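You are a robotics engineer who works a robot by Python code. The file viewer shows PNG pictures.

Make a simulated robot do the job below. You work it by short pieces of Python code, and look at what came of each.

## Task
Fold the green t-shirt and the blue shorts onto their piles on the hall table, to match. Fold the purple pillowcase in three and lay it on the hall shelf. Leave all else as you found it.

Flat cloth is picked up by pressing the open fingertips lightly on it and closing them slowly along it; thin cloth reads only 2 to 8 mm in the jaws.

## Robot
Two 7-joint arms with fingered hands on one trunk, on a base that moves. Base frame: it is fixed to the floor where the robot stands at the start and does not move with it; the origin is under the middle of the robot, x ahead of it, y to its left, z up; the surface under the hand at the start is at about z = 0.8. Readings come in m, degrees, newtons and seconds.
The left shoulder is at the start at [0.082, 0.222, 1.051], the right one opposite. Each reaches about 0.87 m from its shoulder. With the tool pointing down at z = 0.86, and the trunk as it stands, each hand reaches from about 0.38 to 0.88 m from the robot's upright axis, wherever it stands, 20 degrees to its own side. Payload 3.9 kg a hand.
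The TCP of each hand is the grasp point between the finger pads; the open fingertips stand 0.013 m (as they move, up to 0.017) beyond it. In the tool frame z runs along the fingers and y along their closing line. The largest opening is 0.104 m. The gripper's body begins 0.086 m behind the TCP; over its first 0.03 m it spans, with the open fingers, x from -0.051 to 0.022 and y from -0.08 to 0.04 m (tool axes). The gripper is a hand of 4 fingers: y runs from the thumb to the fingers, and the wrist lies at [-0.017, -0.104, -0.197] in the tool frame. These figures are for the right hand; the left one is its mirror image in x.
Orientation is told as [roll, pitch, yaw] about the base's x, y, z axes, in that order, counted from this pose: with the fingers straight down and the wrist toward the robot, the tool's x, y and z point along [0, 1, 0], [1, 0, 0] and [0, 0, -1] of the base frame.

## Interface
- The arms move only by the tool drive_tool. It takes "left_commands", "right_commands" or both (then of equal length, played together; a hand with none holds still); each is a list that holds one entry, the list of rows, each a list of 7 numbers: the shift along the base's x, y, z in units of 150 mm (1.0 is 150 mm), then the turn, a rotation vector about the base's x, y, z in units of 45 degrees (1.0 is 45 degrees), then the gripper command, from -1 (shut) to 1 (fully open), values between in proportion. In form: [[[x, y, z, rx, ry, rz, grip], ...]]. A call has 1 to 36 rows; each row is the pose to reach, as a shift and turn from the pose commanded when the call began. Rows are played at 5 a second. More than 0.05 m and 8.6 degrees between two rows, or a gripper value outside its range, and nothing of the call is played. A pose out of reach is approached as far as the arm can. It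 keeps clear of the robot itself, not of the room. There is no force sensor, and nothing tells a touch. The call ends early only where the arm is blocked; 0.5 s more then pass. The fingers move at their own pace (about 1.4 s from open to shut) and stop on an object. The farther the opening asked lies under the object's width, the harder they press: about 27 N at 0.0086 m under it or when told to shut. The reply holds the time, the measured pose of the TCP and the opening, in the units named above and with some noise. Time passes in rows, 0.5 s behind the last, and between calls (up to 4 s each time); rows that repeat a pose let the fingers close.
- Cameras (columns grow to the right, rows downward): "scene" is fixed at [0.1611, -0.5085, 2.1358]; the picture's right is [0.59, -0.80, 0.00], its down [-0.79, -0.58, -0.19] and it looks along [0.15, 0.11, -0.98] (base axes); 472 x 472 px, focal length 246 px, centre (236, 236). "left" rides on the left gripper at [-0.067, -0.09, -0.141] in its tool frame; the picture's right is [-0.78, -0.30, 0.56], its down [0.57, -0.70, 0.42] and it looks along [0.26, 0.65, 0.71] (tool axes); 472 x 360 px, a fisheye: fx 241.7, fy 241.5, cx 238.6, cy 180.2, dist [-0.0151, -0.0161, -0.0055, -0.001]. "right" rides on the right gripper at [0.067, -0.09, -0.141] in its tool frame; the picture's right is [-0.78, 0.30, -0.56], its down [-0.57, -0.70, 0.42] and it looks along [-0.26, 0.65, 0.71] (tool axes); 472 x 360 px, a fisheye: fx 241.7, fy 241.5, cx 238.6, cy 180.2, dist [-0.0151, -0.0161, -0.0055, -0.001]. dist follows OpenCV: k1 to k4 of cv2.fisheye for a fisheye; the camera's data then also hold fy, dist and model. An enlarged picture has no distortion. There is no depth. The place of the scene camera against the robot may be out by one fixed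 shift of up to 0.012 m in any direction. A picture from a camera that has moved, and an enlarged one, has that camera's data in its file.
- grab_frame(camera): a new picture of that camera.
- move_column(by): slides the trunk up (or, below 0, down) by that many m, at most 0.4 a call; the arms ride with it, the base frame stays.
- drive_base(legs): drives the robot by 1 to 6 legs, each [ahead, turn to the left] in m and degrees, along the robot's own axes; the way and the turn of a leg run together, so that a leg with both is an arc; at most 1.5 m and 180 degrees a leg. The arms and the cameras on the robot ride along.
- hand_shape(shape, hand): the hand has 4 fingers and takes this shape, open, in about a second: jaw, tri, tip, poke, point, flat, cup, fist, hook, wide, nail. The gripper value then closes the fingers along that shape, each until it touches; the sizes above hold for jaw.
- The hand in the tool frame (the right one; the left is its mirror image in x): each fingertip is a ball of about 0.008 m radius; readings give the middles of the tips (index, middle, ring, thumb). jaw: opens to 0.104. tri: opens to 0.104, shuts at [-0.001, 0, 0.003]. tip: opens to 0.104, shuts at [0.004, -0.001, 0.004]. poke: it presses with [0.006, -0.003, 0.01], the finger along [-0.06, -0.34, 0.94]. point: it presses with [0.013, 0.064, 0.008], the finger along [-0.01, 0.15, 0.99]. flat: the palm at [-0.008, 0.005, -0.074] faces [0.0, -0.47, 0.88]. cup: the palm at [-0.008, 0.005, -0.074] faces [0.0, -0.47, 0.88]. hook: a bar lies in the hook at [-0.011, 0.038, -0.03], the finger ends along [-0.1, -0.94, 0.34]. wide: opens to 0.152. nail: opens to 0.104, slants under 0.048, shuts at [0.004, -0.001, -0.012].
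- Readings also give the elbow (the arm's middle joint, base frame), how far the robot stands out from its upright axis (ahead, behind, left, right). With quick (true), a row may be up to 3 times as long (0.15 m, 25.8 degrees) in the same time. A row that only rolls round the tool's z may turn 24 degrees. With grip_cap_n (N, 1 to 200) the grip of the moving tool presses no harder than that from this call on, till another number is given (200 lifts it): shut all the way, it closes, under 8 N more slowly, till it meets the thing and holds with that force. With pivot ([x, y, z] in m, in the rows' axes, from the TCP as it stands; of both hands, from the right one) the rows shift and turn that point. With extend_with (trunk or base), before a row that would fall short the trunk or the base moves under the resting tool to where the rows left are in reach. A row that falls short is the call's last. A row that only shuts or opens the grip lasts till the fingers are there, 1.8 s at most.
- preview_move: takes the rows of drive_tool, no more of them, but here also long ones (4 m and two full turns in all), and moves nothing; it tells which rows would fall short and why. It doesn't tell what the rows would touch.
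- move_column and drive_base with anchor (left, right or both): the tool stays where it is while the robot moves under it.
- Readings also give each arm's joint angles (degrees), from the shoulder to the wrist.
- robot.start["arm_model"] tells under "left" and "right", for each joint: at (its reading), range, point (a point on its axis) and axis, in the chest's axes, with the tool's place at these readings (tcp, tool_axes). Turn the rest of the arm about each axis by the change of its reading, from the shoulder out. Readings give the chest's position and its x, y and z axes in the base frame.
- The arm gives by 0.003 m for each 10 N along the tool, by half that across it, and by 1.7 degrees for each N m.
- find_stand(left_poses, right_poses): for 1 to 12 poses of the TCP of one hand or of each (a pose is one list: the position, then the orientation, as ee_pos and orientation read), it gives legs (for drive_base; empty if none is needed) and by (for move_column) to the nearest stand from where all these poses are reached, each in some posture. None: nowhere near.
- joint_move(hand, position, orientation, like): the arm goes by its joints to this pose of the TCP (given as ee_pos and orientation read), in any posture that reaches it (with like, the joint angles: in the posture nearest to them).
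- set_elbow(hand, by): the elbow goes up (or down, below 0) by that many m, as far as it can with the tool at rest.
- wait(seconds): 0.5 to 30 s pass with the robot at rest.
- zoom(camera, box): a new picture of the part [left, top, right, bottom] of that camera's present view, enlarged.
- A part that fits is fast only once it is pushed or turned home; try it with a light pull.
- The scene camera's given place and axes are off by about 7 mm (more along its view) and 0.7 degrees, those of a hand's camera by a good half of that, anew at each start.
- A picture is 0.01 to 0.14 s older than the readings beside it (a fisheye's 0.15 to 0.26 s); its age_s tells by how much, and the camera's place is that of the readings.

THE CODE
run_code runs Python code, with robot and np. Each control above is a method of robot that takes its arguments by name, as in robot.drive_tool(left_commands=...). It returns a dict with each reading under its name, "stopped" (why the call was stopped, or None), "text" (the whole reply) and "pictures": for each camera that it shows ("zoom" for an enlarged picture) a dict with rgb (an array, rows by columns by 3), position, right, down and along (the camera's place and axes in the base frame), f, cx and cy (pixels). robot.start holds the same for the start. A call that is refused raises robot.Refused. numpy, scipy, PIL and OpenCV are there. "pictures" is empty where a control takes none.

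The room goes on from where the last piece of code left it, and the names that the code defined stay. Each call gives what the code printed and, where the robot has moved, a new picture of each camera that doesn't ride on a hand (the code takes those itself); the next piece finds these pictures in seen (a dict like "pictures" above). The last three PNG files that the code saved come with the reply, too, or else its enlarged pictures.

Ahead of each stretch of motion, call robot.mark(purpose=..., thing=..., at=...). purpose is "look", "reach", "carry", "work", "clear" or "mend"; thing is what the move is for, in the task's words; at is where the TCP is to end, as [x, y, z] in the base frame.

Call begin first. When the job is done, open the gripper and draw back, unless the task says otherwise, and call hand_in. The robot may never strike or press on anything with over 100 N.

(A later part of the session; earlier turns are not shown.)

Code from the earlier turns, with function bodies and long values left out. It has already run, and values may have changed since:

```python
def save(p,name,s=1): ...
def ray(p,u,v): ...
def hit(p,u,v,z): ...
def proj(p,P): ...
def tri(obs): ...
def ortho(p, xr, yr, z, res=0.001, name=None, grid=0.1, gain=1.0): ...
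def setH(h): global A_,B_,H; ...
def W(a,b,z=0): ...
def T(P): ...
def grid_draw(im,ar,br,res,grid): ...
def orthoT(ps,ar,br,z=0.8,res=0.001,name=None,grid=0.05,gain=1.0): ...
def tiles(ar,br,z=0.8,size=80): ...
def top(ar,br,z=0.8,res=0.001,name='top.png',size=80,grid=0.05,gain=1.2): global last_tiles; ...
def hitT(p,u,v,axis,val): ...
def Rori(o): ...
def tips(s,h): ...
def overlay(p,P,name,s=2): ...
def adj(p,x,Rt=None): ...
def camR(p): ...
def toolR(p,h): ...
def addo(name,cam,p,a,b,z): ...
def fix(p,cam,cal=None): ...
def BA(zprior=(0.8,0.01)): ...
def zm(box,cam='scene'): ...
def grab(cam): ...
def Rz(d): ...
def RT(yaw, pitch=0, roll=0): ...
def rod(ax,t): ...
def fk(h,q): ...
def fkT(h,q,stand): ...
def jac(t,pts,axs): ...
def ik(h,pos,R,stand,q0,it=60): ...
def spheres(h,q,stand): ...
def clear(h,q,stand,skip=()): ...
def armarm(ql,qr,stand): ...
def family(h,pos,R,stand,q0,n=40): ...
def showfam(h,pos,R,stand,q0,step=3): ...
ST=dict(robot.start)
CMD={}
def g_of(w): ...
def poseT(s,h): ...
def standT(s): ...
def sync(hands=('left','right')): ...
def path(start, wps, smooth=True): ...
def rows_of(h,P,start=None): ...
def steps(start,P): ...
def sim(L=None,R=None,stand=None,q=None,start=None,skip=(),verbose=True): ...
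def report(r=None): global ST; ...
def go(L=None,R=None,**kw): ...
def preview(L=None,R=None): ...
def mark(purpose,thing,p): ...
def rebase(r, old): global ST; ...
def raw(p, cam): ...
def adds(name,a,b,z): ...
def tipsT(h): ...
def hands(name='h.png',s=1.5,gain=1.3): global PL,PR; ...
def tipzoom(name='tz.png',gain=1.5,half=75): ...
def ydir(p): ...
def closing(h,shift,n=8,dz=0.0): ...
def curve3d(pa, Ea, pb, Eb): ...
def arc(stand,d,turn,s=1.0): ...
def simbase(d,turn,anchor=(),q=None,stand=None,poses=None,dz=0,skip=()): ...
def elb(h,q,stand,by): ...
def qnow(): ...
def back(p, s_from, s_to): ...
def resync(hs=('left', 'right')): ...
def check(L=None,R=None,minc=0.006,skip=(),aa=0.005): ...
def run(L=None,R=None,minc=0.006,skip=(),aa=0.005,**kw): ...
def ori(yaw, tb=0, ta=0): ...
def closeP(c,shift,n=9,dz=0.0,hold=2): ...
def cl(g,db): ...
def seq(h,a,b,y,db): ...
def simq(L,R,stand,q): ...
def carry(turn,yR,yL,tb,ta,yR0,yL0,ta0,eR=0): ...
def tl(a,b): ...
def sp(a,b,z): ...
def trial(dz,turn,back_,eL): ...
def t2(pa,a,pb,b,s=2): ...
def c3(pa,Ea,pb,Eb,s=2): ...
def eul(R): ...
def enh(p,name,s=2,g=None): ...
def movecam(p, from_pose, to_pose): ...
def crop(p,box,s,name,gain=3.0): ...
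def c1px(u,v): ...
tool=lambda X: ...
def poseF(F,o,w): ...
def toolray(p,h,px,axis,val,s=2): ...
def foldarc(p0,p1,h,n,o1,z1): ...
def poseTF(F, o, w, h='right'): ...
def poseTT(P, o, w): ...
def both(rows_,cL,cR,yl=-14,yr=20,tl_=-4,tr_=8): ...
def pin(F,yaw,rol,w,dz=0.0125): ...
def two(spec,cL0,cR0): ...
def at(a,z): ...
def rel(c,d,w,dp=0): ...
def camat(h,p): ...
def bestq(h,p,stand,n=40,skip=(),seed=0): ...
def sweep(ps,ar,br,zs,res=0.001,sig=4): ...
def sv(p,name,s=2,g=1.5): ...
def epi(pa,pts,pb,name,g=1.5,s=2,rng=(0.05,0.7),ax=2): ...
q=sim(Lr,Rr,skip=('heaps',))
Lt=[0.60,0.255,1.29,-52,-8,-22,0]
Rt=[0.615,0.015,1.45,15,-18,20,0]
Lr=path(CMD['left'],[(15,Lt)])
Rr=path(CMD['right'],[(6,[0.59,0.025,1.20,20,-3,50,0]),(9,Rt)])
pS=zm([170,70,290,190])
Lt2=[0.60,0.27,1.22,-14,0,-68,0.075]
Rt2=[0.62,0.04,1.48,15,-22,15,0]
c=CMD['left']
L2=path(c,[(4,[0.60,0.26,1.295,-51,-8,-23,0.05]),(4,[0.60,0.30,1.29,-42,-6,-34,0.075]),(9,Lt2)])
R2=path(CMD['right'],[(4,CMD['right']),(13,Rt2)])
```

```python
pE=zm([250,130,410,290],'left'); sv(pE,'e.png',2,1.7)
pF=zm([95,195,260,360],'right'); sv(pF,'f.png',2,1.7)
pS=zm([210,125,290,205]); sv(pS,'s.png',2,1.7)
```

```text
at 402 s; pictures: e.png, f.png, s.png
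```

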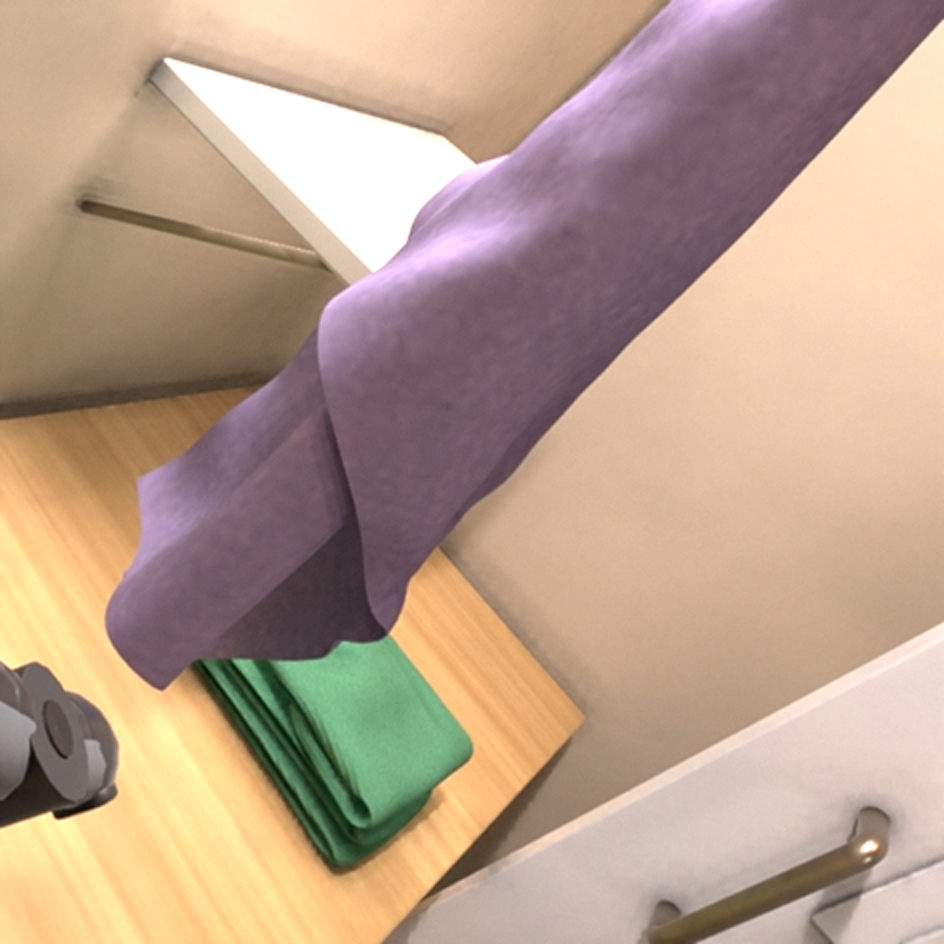

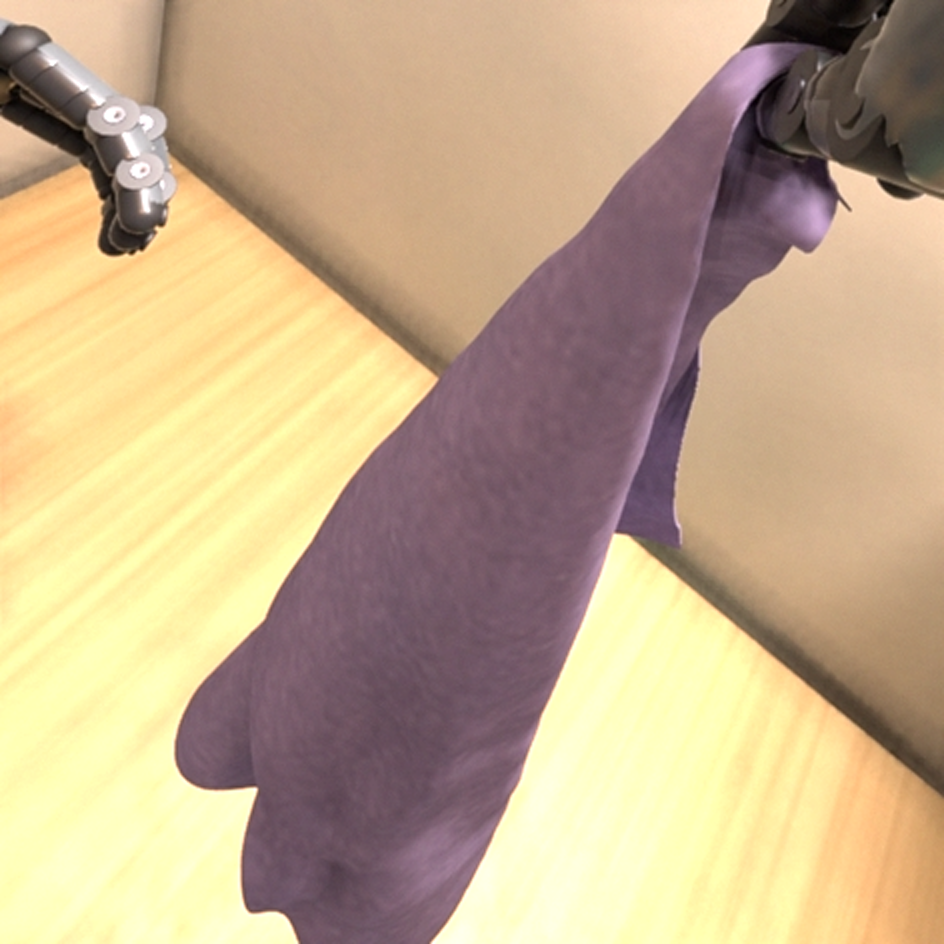

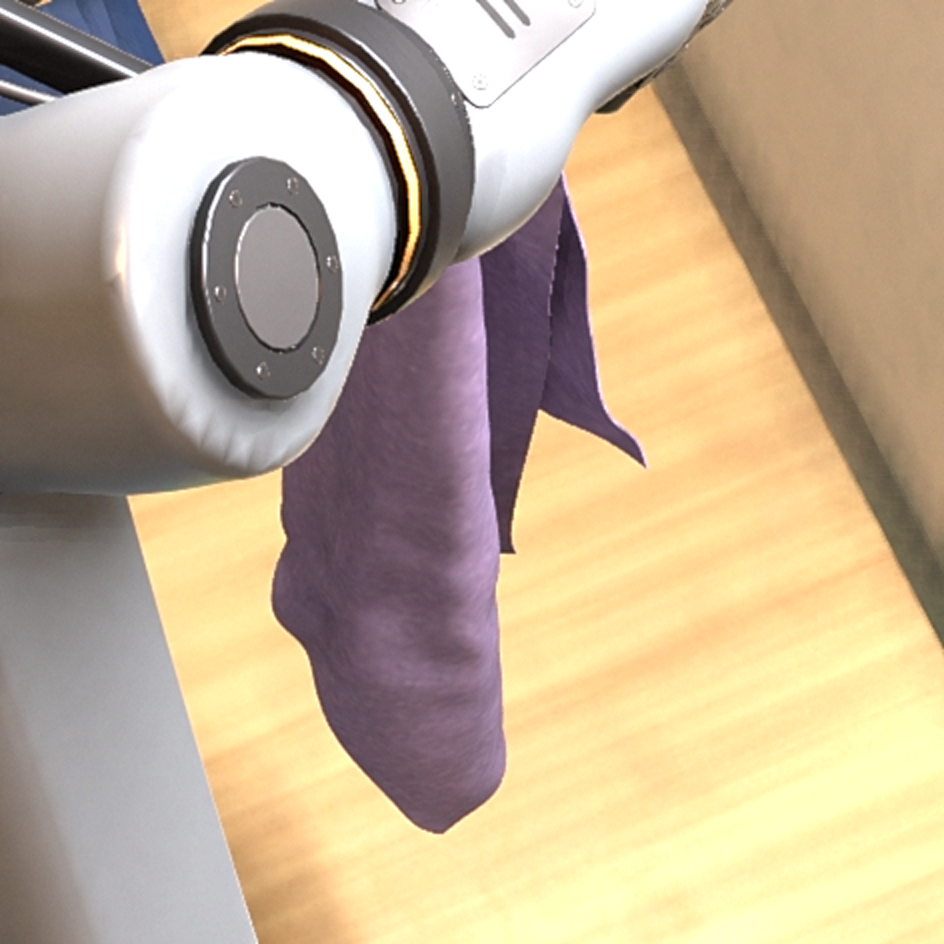

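```python
pts=[(645,465),(513,552),(440,832),(275,600),(503,775)]
epi(pS,pts,pE,'e.png',rng=(0.6,1.4)); epi(pS,pts,pF,'f.png',rng=(0.6,1.4))
```

```text
at 402 s; pictures: e.png, f.png
```

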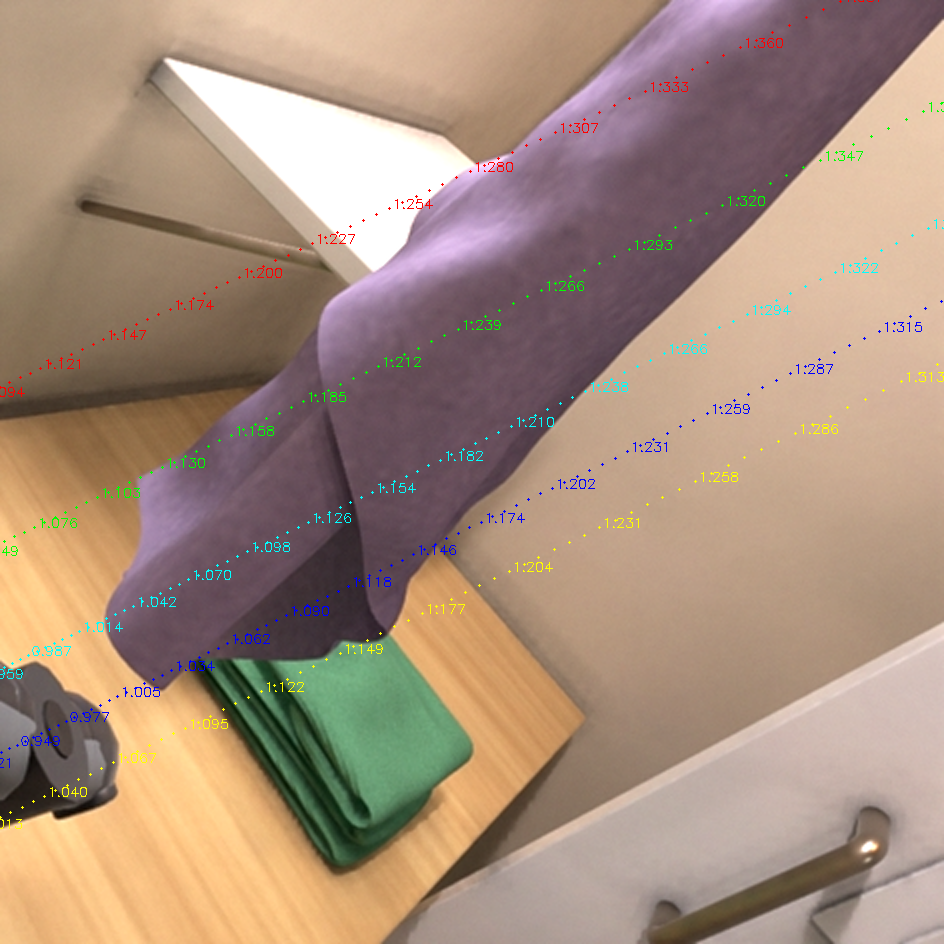

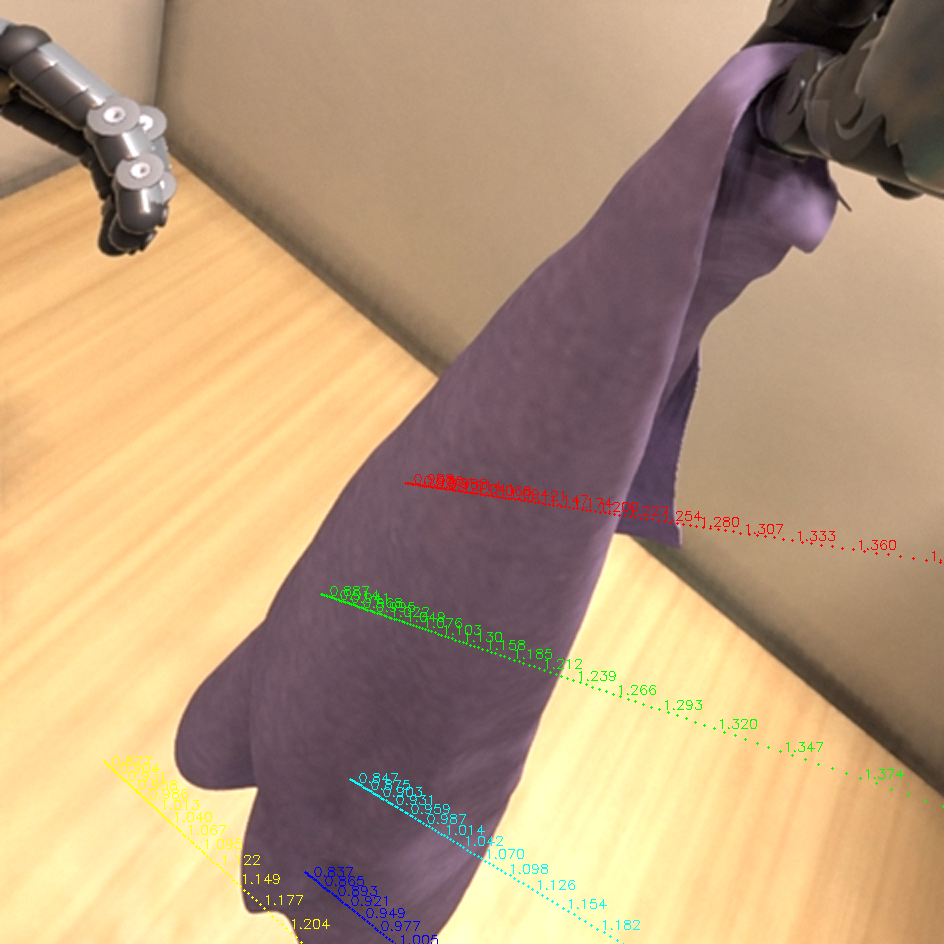

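```python
print(t2(pS,(645,465),pF,(682,545)), t2(pS,(513,552),pE,(140,477)), t2(pS,(440,832),pE,(163,688)), t2(pS,(275,600),pE,(385,635)))
pF2=zm([170,270,230,330],'right'); sv(pF2,'f.png',2,2.0)
pS2=zm([245,135,275,175]); sv(pS2,'s.png',2,2.0)
a=c3(pF,[(682,545),(660,539),(640,535),(617,532)],pS,[(645,465),(620,447),(590,432),(560,420),(540,410)])
a=c3(pF,[(682,545),(675,500),(683,440),(697,370)],pS,[(645,465),(635,440),(605,410),(592,340),(587,260),(565,185)])
```

```text
(array([0.655, 0.003, 1.272]), 0.003) (array([0.645, 0.056, 1.121]), 0.0002) (array([ 0.589, -0.002,  1.026]), 0.0025) (array([0.549, 0.057, 1.164]), 0.0005)
[[0.617 0.007 1.335]
 [0.62  0.012 1.323]
 [0.625 0.017 1.31 ]
 [0.627 0.023 1.299]] [0.    0.013 0.028 0.041]
[[0.655 0.003 1.272]
 [0.646 0.013 1.299]
 [0.641 0.022 1.334]
 [0.64  0.03  1.365]] [0.    0.03  0.067 0.099]
at 403 s; pictures: f.png, s.png
```

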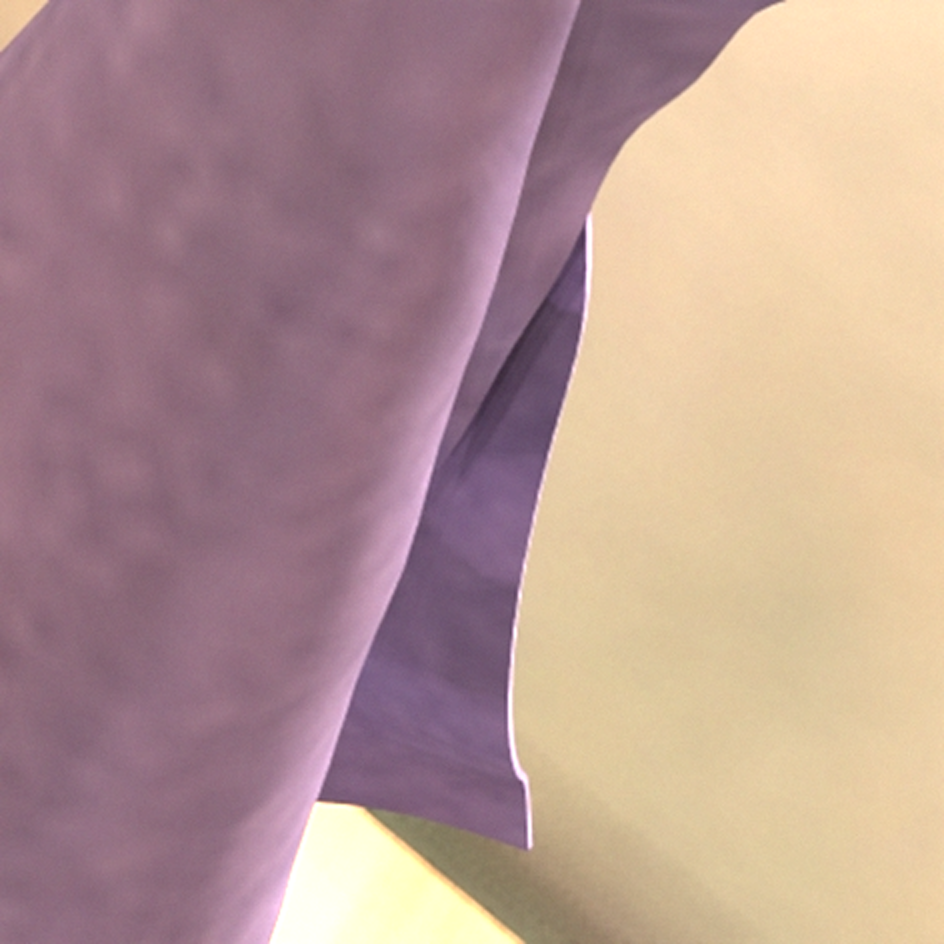

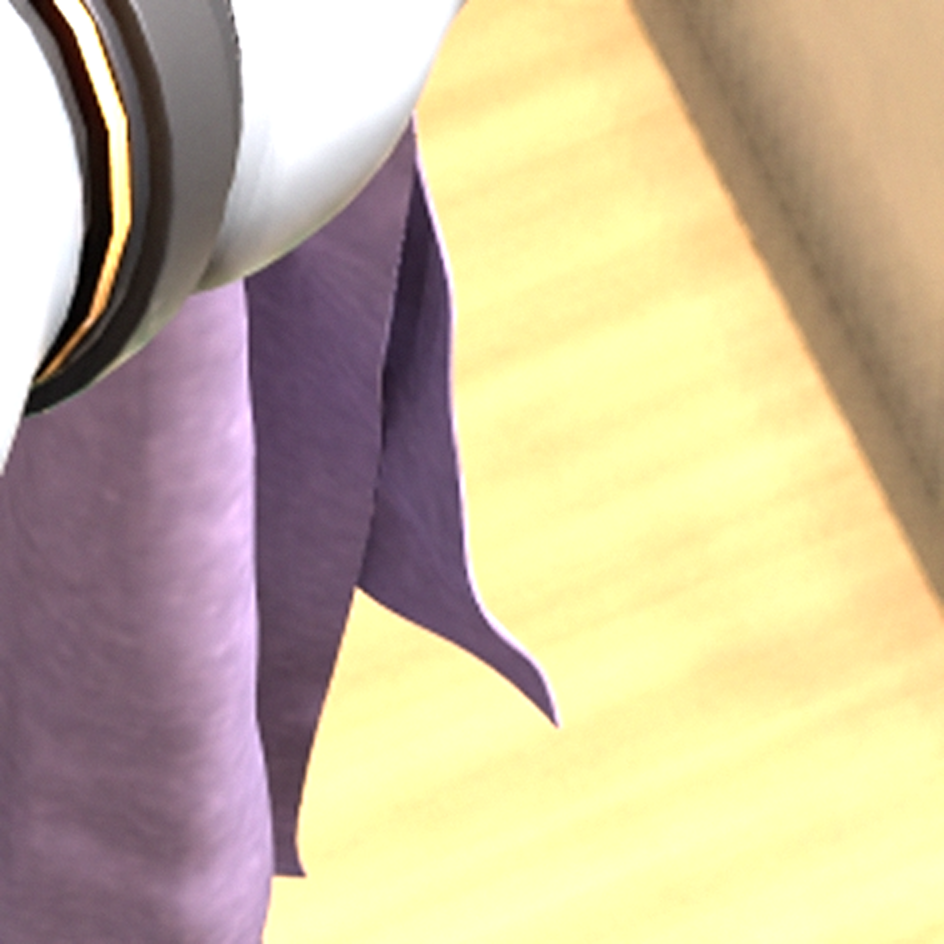

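```python
C1=np.array([0.655,0.003,1.272]); es=np.array([-0.009,0.010,0.027]); es/=np.linalg.norm(es)
for p,(u,v) in ((pF,(617,532)),(pS,(540,410))):
    o,d=ray(p,u/2,v/2); o=T(o); d=T(d); t=((C1-o)@es)/(d@es); P=o+t*d; print(np.round(P,3),np.round(P-C1,3))
    for z in (1.24,1.25,1.26,1.27): print('   ',hitT(p,u/2,v/2,2,z))
for Rt in ([0.53,0.06,1.48,112,-22,5,0],[0.53,0.06,1.48,125,-22,5,0],[0.55,0.04,1.45,125,-22,10,0]):
    d=Rt[3]-15; c=np.array(Rt[:3])+Rz(d)@(C1-np.array([0.62,0.042,1.48])); print(np.round(c,3))
    Rr=path(CMD['right'],[(20,Rt)])
    for yaw,rol in ((-55,-50),(-55,-65),(-70,-50)):
        g=np.array([c[0],c[1],c[2]+0.018,yaw,0,rol,0.06])
        Lr=path(CMD['left'],[(20,g)])
        sim(Lr,Rr,skip=('heaps',))
```

```text
[0.647 0.023 1.262] [-0.008  0.02  -0.01 ]
    [0.658 0.023 1.24 ]
    [0.653 0.023 1.25 ]
    [0.648 0.023 1.26 ]
    [0.642 0.023 1.27 ]
[0.641 0.045 1.252] [-0.014  0.042 -0.02 ]
    [0.644 0.05  1.24 ]
    [0.641 0.045 1.25 ]
    [0.638 0.041 1.26 ]
    [0.636 0.036 1.27 ]
[0.564 0.099 1.272]
  left n 20 step (0.014, 3.3) err 0.0003 clear (0.092, 'upper-lwall', 0) marg (34, 'j6', 17) q [ 52  37 -35  83 113 -81  -1] elb [0.31 0.41 1.37]
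  right n 20 step (0.007, 7.0) err 0.0003 clear (0.114, 'upper-knob', 6) marg (13, 'j6', 19) q [  58   30   -8   98  111 -102  -28] elb [ 0.42 -0.24  1.39]
  arm-arm (0.119, 'cam-fing', 19)
  left n 20 step (0.014, 3.1) err 0.0003 clear (0.092, 'upper-lwall', 0) marg (28, 'j6', 18) q [ 52  32 -32  72 121 -87  -1] elb [0.32 0.39 1.35]
  right n 20 step (0.007, 7.0) err 0.0003 clear (0.114, 'upper-knob', 6) marg (13, 'j6', 19) q [  58   30   -8   98  111 -102  -28] elb [ 0.42 -0.24  1.39]
  arm-arm (0.15, 'cam-fing', 19)
  left n 20 step (0.014, 4.4) err 0.0003 clear (0.092, 'upper-lwall', 0) marg (19, 'j6', 18) q [ 60  29 -36  67 115 -96 -13] elb [0.35 0.36 1.39]
  right n 20 step (0.007, 7.0) err 0.0003 clear (0.114, 'upper-knob', 6) marg (13, 'j6', 19) q [  58   30   -8   98  111 -102  -28] elb [ 0.42 -0.24  1.39]
  arm-arm (0.119, 'cam-fing', 19)
[0.555 0.106 1.272]
  left n 20 step (0.014, 3.3) err 0.0003 clear (0.092, 'upper-lwall', 0) marg (34, 'j6', 18) q [ 50  39 -34  86 114 -81   0] elb [0.3  0.42 1.36]
  right n 20 step (0.007, 8.0) err 0.0003 clear (0.114, 'upper-knob', 5) marg (5, 'j6', 18) q [  64   27   -9   87  116 -110  -37] elb [ 0.43 -0.22  1.41]
  arm-arm (0.119, 'cam-fing', 19)
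  left n 20 step (0.014, 3.1) err 0.0003 clear (0.092, 'upper-lwall', 0) marg (28, 'j6', 19) q [ 50  34 -32  75 122 -87   0] elb [0.31 0.4  1.35]
  right n 20 step (0.007, 8.0) err 0.0003 clear (0.114, 'upper-knob', 5) marg (5, 'j6', 18) q [  64   27   -9   87  116 -110  -37] elb [ 0.43 -0.22  1.41]
  arm-arm (0.15, 'cam-fing', 19)
  left n 20 step (0.014, 4.4) err 0.0003 clear (0.092, 'upper-lwall', 0) marg (19, 'j6', 19) q [ 58  31 -36  71 116 -96 -12] elb [0.34 0.37 1.38]
  right n 20 step (0.007, 8.0) err 0.0003 clear (0.114, 'upper-knob', 5) marg (5, 'j6', 18) q [  64   27   -9   87  116 -110  -37] elb [ 0.43 -0.22  1.41]
  arm-arm (0.118, 'cam-fing', 19)
[0.575 0.086 1.242]
  left n 20 step (0.014, 3.3) err 0.0003 clear (0.092, 'upper-lwall', 0) marg (35, 'j6', 17) q [ 53  34 -37  78 111 -80  -4] elb [0.32 0.39 1.36]
  right n 20 step (0.006, 8.1) err 0.0002 clear (0.108, 'upper-knob', 5) marg (3, 'j6', 17) q [  65   31  -15   79  121 -112  -43] elb [ 0.43 -0.23  1.42]
  arm-arm (0.114, 'cam-fing', 19)
  left n 20 step (0.014, 3.1) err 0.0003 clear (0.092, 'upper-lwall', 0) marg (28, 'j6', 18) q [ 53  28 -34  65 119 -87  -5] elb [0.33 0.37 1.35]
  right n 20 step (0.006, 8.1) err 0.0002 clear (0.108, 'upper-knob', 5) marg (3, 'j6', 17) q [  65   31  -15   79  121 -112  -43] elb [ 0.43 -0.23  1.42]
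  arm-arm (0.145, 'cam-fing', 19)
  left n 20 step (0.014, 4.4) err 0.0003 clear (0.092, 'upper-lwall', 0) marg (20, 'j6', 18) q [ 62  25 -38  60 113 -95 -18] elb [0.35 0.34 1.38]
  right n 20 step (0.006, 8.1) err 0.0002 clear (0.108, 'upper-knob', 5) marg (3, 'j6', 17) q [  65   31  -15   79  121 -112  -43] elb [ 0.43 -0.23  1.42]
  arm-arm (0.114, 'cam-fing', 19)
at 403 s; pictures: none, as the robot has not moved
```

```python
Rt=[0.525,0.06,1.48,110,-22,7,0]
Lp=[0.615,0.145,1.325,-55,0,-58,0.06]
Rr=path(CMD['right'],[(20,Rt),(2,Rt)])
Lr=path(CMD['left'],[(11,[0.61,0.23,1.28,-35,0,-63,0.065]),(11,Lp)])
mark('reach','purple pillowcase',Lp)
run(Lr,Rr,skip=('heaps',))
hands('h.png',1.5,1.4)
```

```text
left n 22 step (0.012, 2.6) err 0.0003 clear (0.092, 'upper-lwall', 0) marg (20, 'j6', 20) q [ 63  31 -30  56 118 -95  -7] elb [0.35 0.37 1.4 ]
  right n 22 step (0.007, 6.9) err 0.0003 clear (0.113, 'upper-knob', 6) marg (14, 'j6', 18) q [  58   30   -7   99  111 -101  -26] elb [ 0.41 -0.24  1.38]
  arm-arm (0.169, 'cam-fing', 21)
t 407.2 stand [0.036 0.026 7.023 1.482]
  left [0.6151 0.1476 1.3276] [-55.3  -0.6 -58. ] dev [0.1 2.6 2.6] w 0.06 q [ 62  31 -29  56 117 -96  -8] elb [0.35 0.37 1.4 ] (0.165, 'wrist-fwall')
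  right [0.5253 0.0629 1.4827] [109.8 -22.1   7.4] dev [0.3 2.9 2.7] w 0.0002 q [  58   30   -7   99  110 -101  -25] elb [ 0.41 -0.24  1.38] (0.189, 'upper-knob')
at 408 s; pictures: scene, h.png
```

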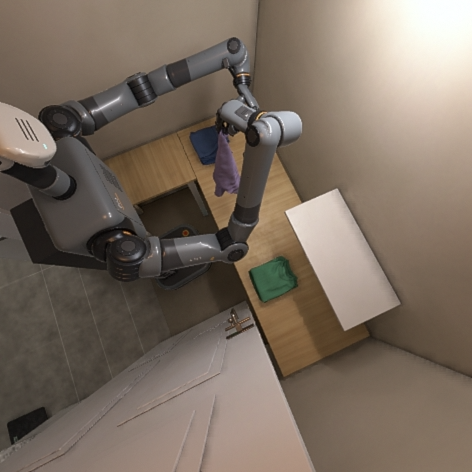

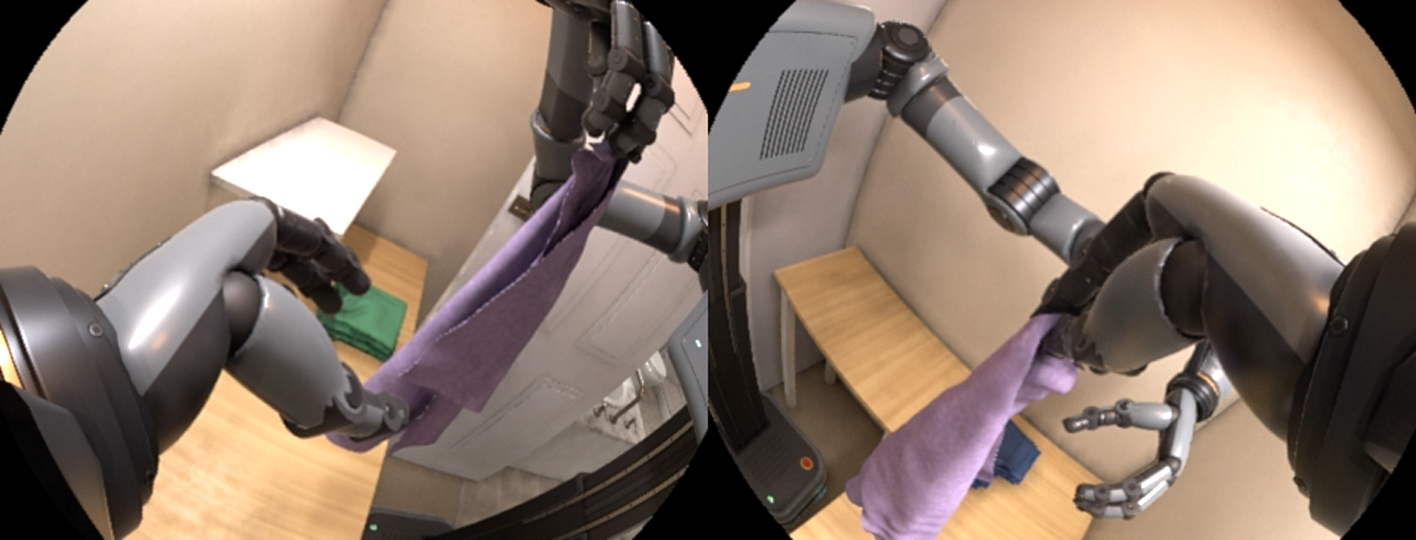

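```python
pE=zm([220,180,350,310],'left'); sv(pE,'e.png',2,1.7)
pF=zm([140,240,260,360],'right'); sv(pF,'f.png',2,1.5)
pS=zm([195,125,270,200]); sv(pS,'s.png',2,1.5)
```

```text
at 408 s; pictures: e.png, f.png, s.png
```

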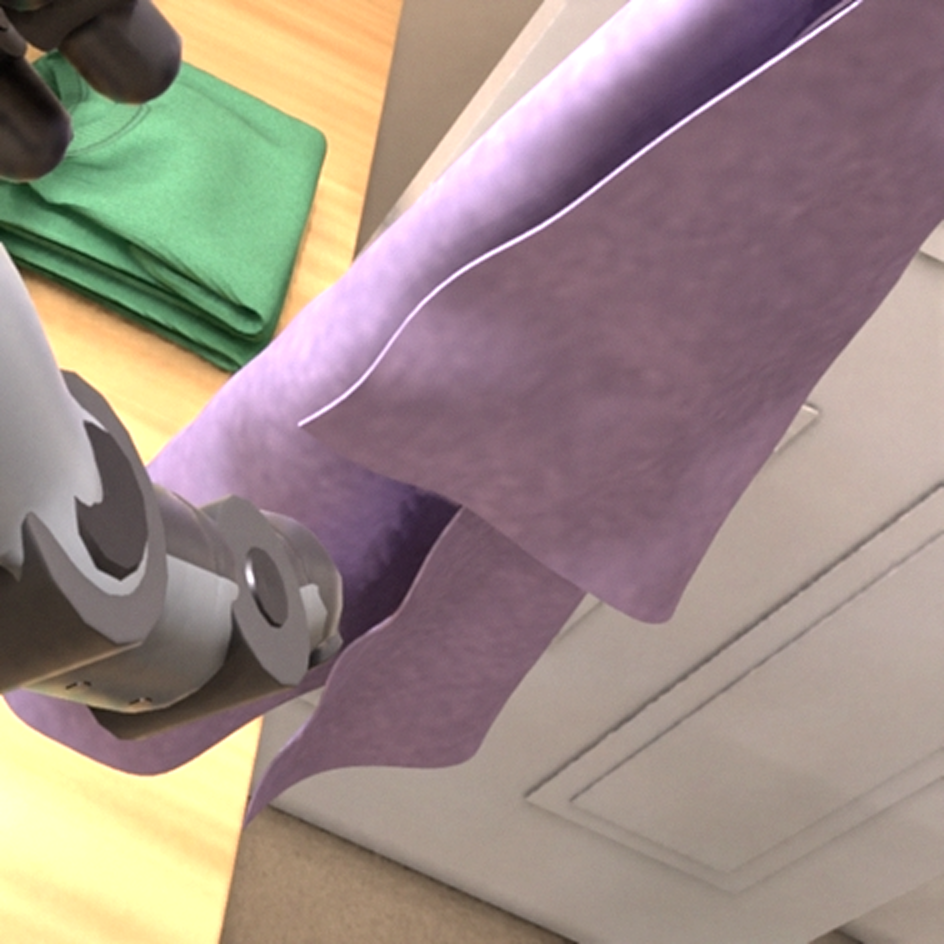

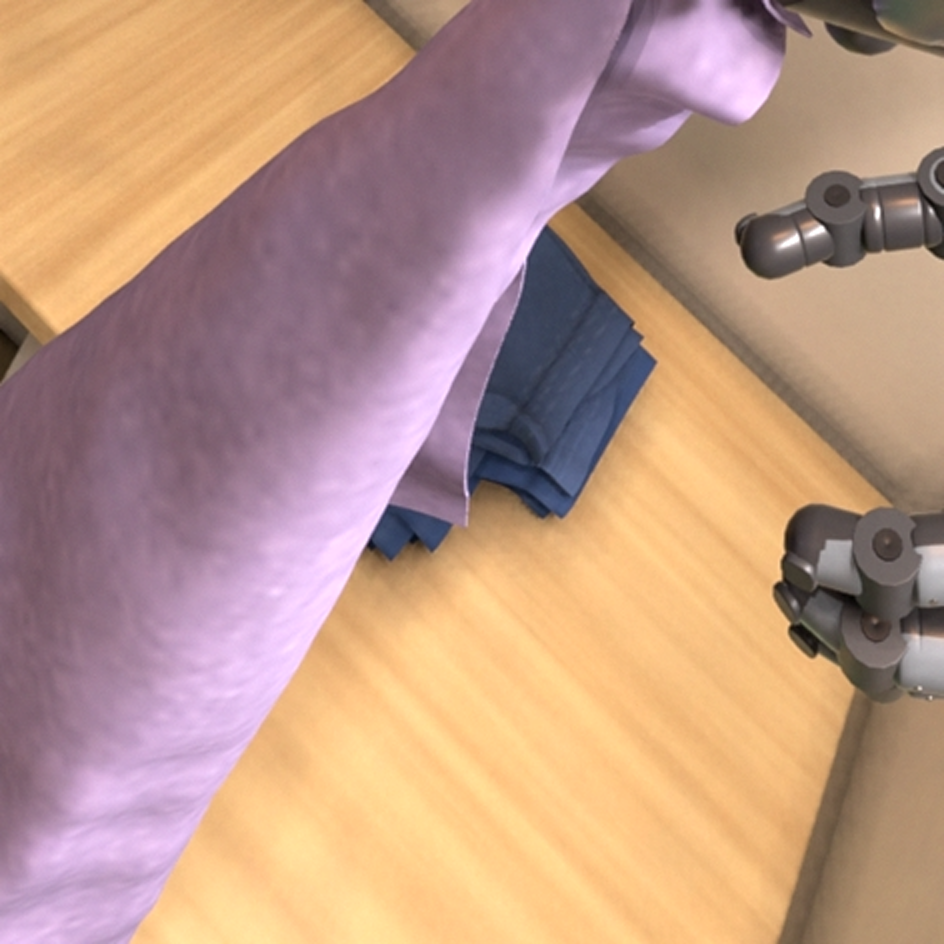

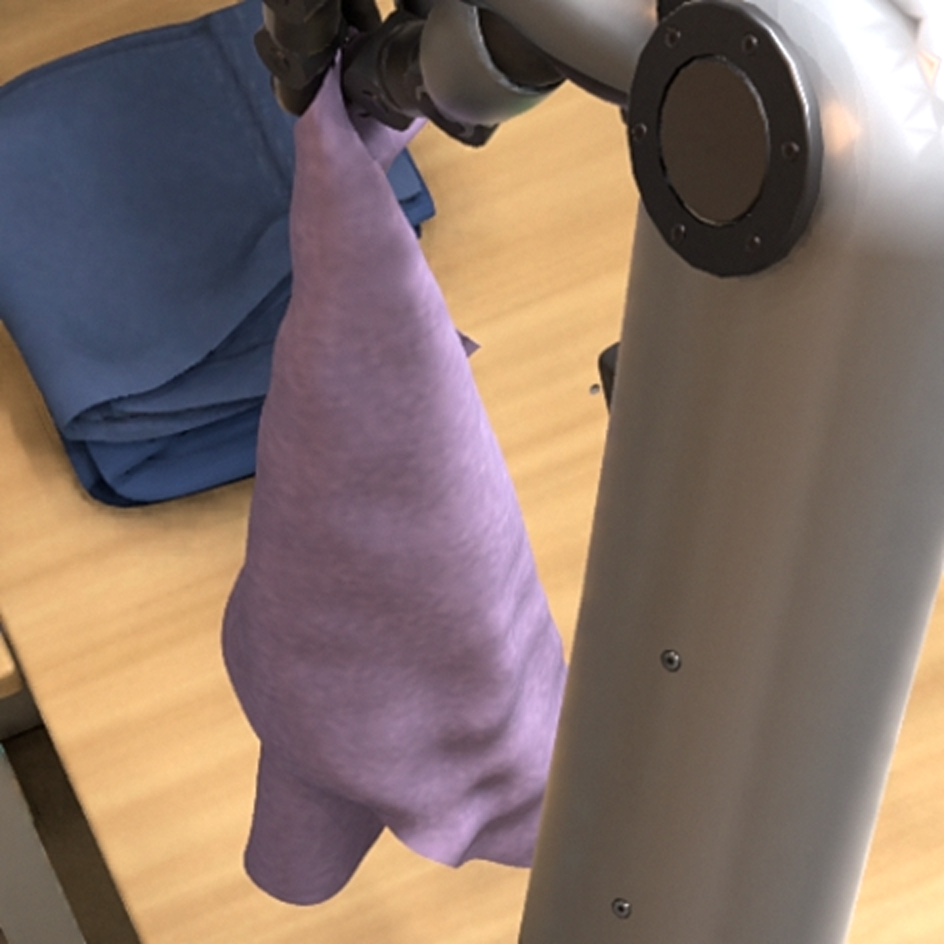

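```python
print(t2(pE,(300,425),pF,(467,525)), t2(pE,(300,425),pS,(481,346)))
a=c3(pF,[(467,525),(466,480),(475,420),(497,350),(523,270)],pE,[(300,425),(355,388),(420,305),(480,260),(560,215),(700,110),(860,0)])
a=c3(pF,[(467,525),(430,514),(392,503)],pE,[(300,425),(350,460),(460,505),(580,590),(650,622)])
```

```text
(array([0.571, 0.1  , 1.267]), 0.0024) (array([0.57 , 0.101, 1.268]), 0.001)
[[0.571 0.1   1.267]
 [0.566 0.1   1.278]
 [0.556 0.089 1.315]
 [0.549 0.088 1.34 ]
 [0.542 0.086 1.366]] [0.    0.012 0.052 0.078 0.105]
[[0.571 0.1   1.267]
 [0.565 0.097 1.263]
 [0.556 0.095 1.259]] [0.    0.008 0.018]
at 408 s; pictures: none, as the robot has not moved
```

```python
g=[0.5525,0.090,1.276,-61,0,-63,0.05]
Lr=path(CMD['left'],[(7,g)])
mark('reach','purple pillowcase',g)
run(Lr,None,skip=('heaps',))
pE=zm([170,180,300,310],'left'); sv(pE,'e.png',2,1.7)
pF=zm([140,240,260,360],'right'); sv(pF,'f.png',2,1.5)
print(tipsT('left'))
```

```text
left n 7 step (0.021, 1.7) err 0.0003 clear (0.167, 'wrist-fwall', 0) marg (20, 'j6', 0) q [ 52  29 -32  70 118 -92  -4] elb [0.32 0.37 1.35]
  arm-arm (0.144, 'cam-fing', 5)
t 409.9 stand [0.036 0.026 7.028 1.482]
  left [0.5514 0.092  1.2793] [-60.9  -0.5 -62.7] dev [-1.1  2.   3.3] w 0.05 q [ 52  29 -32  70 119 -91  -5] elb [0.32 0.37 1.35] (0.193, 'upper-lwall')
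  right [0.5252 0.0631 1.4827] [109.8 -22.1   7.4] dev [0.2 3.1 2.7] w 0.0002 q [  57   30   -7   99  110 -101  -25] elb [ 0.41 -0.24  1.38] (0.189, 'upper-knob')
[[0.5597 0.0595 1.287 ]
 [0.5688 0.0642 1.2681]
 [0.5801 0.0705 1.2508]
 [0.5329 0.1206 1.2783]]
at 410 s; pictures: scene, e.png, f.png
```

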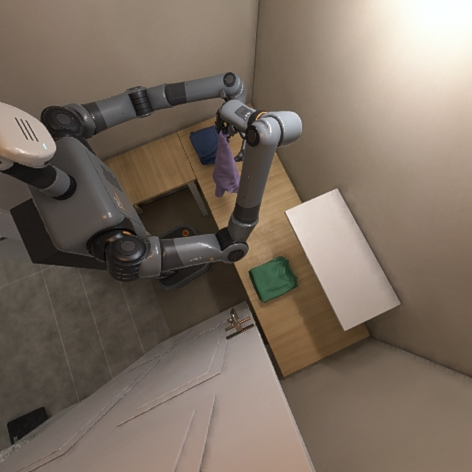

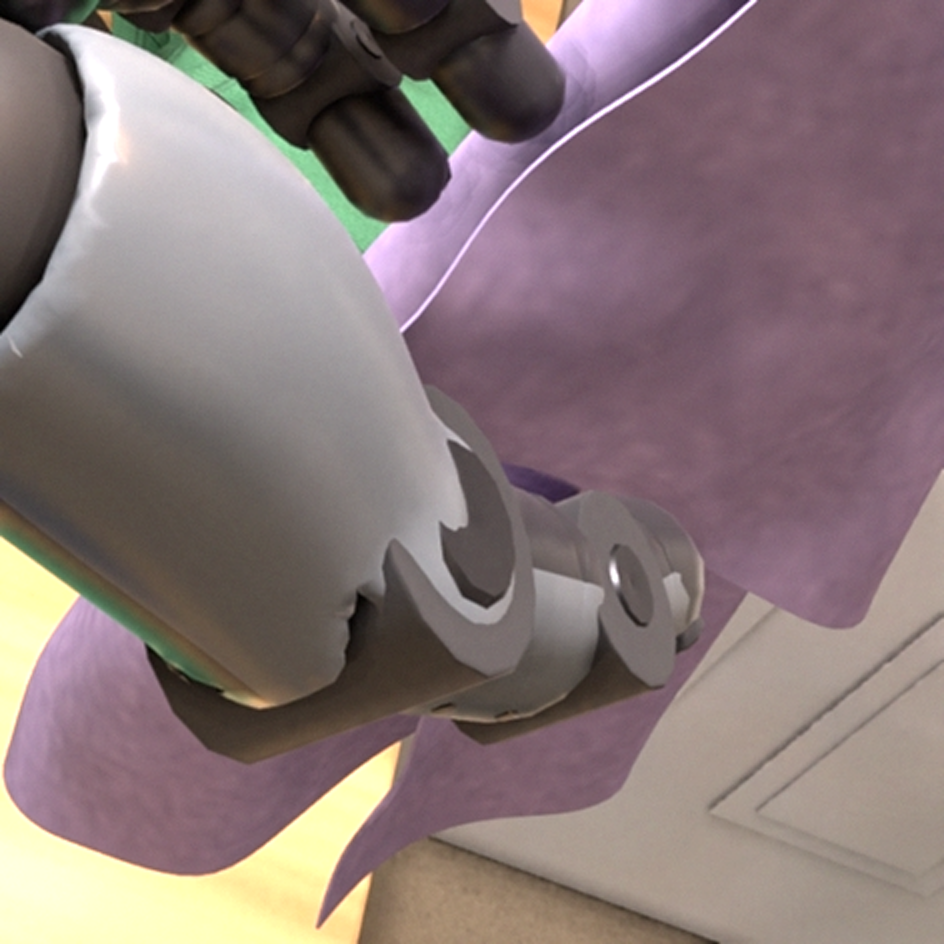

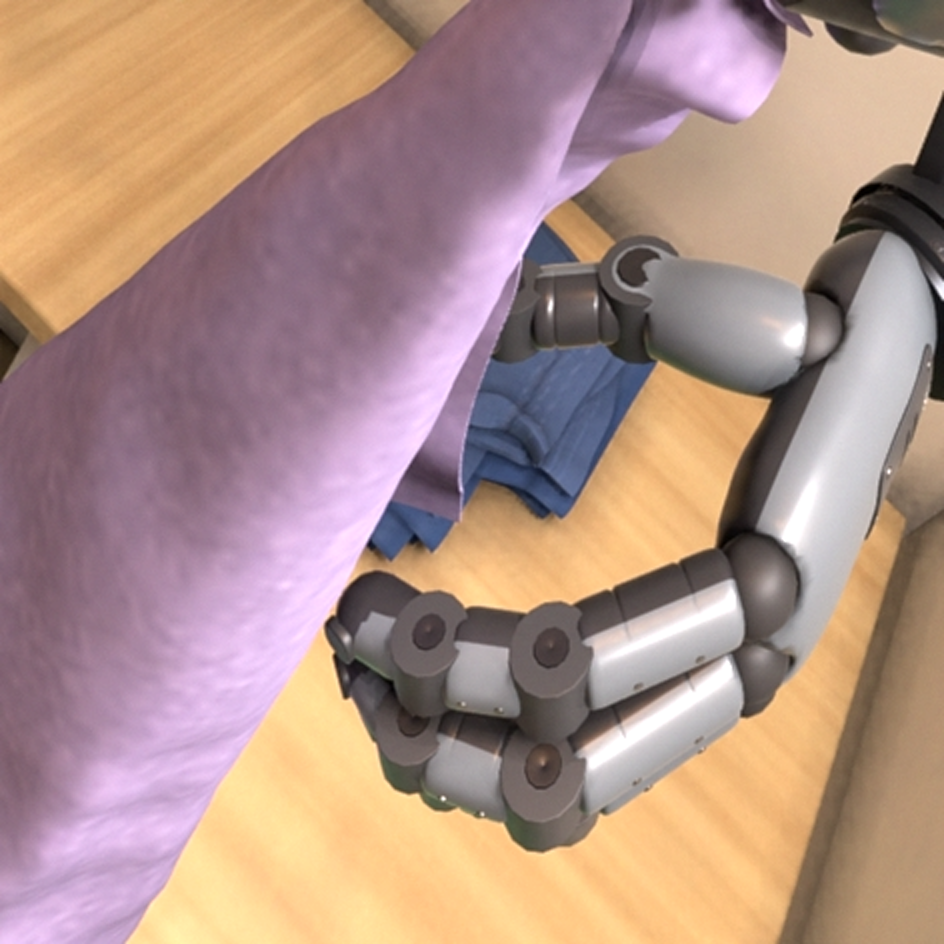

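```python
Pc=np.array([0.5514,0.092,1.2793])+RT(-61,-0.5,-62.7)@np.array([0,0,0.003])
u,v=proj(pE,W(*Pc)); print(Pc,u*2,v*2)
n=np.array([np.cos(np.radians(110)),np.sin(np.radians(110)),0]); P0=np.array([0.556,0.094,1.27])
def hp(p,u,v):
    o,d=ray(p,u/2,v/2); o=T(o); d=T(d); return np.round(o+d*((P0-o)@n)/(d@n),3)
for uv in [(400,330),(500,200),(600,115),(505,463),(580,490),(740,590),(u*2,v*2)]: print(uv,hp(pE,*uv))
print(t2(pE,(402,330),pF,(461,490)))
```

```text
[0.54907421 0.09069707 1.2779241 ] 507.48164133652404 317.20388399975127
(400, 330) [0.561 0.096 1.273]
(500, 200) [0.559 0.095 1.298]
(600, 115) [0.555 0.094 1.314]
(505, 463) [0.536 0.087 1.249]
(580, 490) [0.523 0.082 1.244]
(740, 590) [0.483 0.067 1.221]
(np.float64(507.48164133652404), np.float64(317.20388399975127)) [0.549 0.092 1.279]
(array([0.564, 0.099, 1.278]), 0.0024)
at 410 s; pictures: none, as the robot has not moved
```

```python
c=CMD['left'].copy(); e=c.copy(); e[:3]+=[-0.004,0.0005,-0.002]; e[6]=0
Lr=np.vstack([path(c,[(5,e)],smooth=False),e,e])
run(Lr,None,skip=('heaps',),grip_cap_n=20)
pE=zm([170,180,300,310],'left'); sv(pE,'e.png',2,1.9)
pF=zm([140,240,260,360],'right'); sv(pF,'f.png',2,1.5)
print(tipsT('left'))
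```

```text
left n 7 step (0.001, 0.0) err 0.0000 clear (0.192, 'upper-lwall', 4) marg (24, 'j6', 0) q [ 52  29 -33  71 119 -91  -4] elb [0.32 0.37 1.35]
  arm-arm (0.144, 'cam-fing', 0)
t 413.9 stand [0.036 0.026 7.016 1.482]
  left [0.5488 0.0925 1.2773] [-60.9  -0.5 -62.7] dev [0.3 2.  3.3] w 0.0 q [ 52  30 -32  71 119 -91  -4] elb [0.32 0.38 1.35] (0.191, 'upper-lwall')
  right [0.5251 0.0628 1.4827] [109.8 -22.1   7.4] dev [0.1 2.8 2.7] w 0.0002 q [  57   30   -7   99  110 -101  -25] elb [ 0.41 -0.24  1.38] (0.189, 'upper-knob')
[[0.5445 0.0843 1.2811]
 [0.5509 0.0902 1.2642]
 [0.5597 0.0975 1.2505]
 [0.544  0.0961 1.2753]]
at 414 s; pictures: scene, e.png, f.png
```

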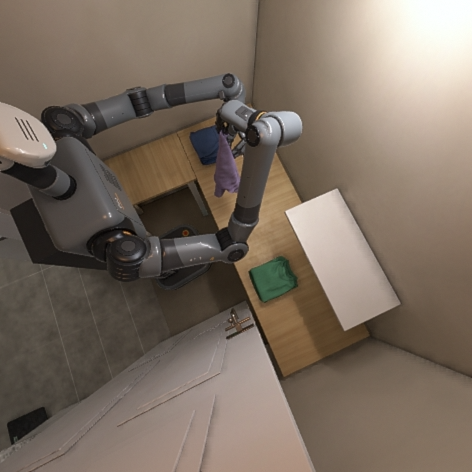

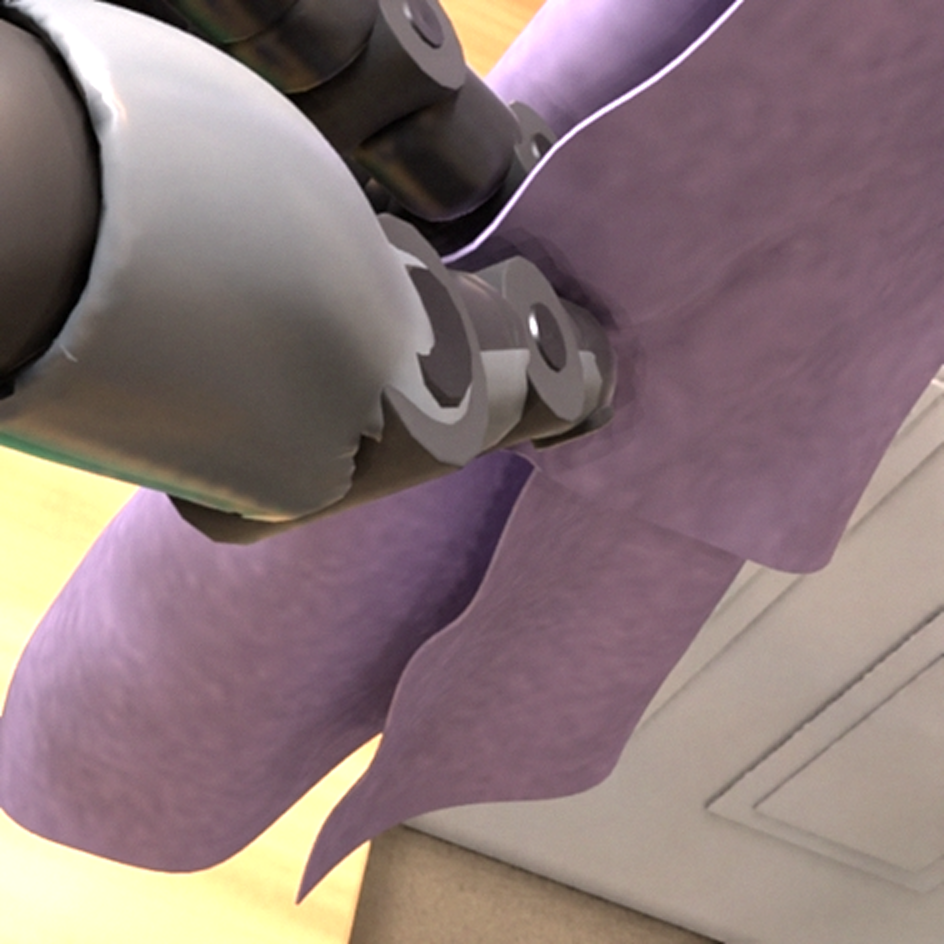

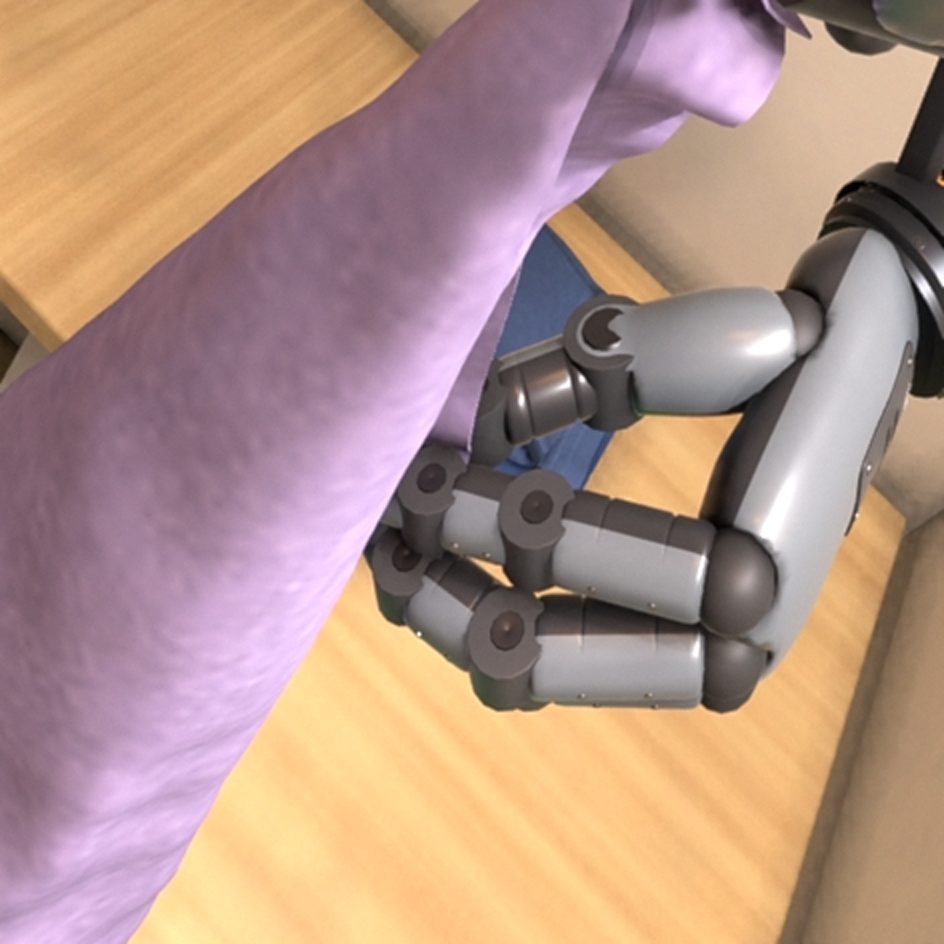

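```python
s0=standT(ST); s1=arc(s0,0.04,-8,1.0); s1=s1[:3]+(1.25,); print(s1)
Lf=np.array([0.745,0.141,1.215,-8,-22,-8,0]); Rf=np.array([0.745,-0.061,1.215,8,-22,8,0])
L0p=back(Lf,s1,s0); R0p=back(Rf,s1,s0); print(np.round(L0p,3),np.round(R0p,3))
n=24
ss=path(np.zeros(7),[(n,np.ones(7))])[:,0]
cL,cR=CMD['left'].copy(),CMD['right'].copy()
Lr=np.array([cL+(L0p-cL)*s for s in ss]); Rr=np.array([cR+(R0p-cR)*s for s in ss])
# keep the pinches about 0.195 apart: swing the left one round the right one
for i,s in enumerate(ss):
    d=Lr[i,:3]-Rr[i,:3]; D=0.208+(0.202-0.208)*s-0.02*np.sin(np.pi*s); mid=Rr[i,:3]+0.3*d; u=d/np.linalg.norm(d)
    Rr[i,:3]=mid-0.3*D*u; Lr[i,:3]=mid+0.7*D*u
q=sim(Lr,Rr,skip=('heaps',))
q1,sd=simbase(0.04,-8,q=q,dz=1.25-s0[3],skip=('heaps',))
```

```text
(np.float64(0.07556401780576483), np.float64(0.028072276508922966), np.float64(-0.9844577805585084), 1.25)
[  0.794   0.043   0.983 -16.    -22.     -8.      0.   ] [  0.766  -0.157   0.983   0.    -22.      8.      0.   ]
  left n 24 step (0.023, 5.0) err 0.0303 clear (0.121, 'hand-fwall', 18) marg (10, 'j4', 22) q [ 61  -7 -70  12 100  -1 -23] elb [0.33 0.18 1.34]
  right n 24 step (0.038, 6.8) err 0.0003 clear (-0.039, 'hand-shelf', 17) marg (14, 'j6', 0) q [ 20   2   5  60   3 -20   6] elb [ 0.26 -0.18  1.22]
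  arm-arm (0.11, 'cam-cam', 23)
 base -> [ 0.076  0.028 -0.984  1.25 ] err 0.0000 {'left': (0.049, 'cam-table', np.float64(1.0)), 'right': (-0.008, 'hand-bracket', np.float64(0.07)), 'aa': (0.11, 'cam-cam')}
    left [ 61  -7 -70  12 100  -1 -23] elb [0.39 0.14 1.11] tcp [ 0.806 -0.054  0.769]
    right [ 20   2   5  60   3 -20   6] elb [ 0.27 -0.2   0.98] tcp [ 0.773 -0.254  0.751]
at 414 s; pictures: none, as the robot has not moved
```

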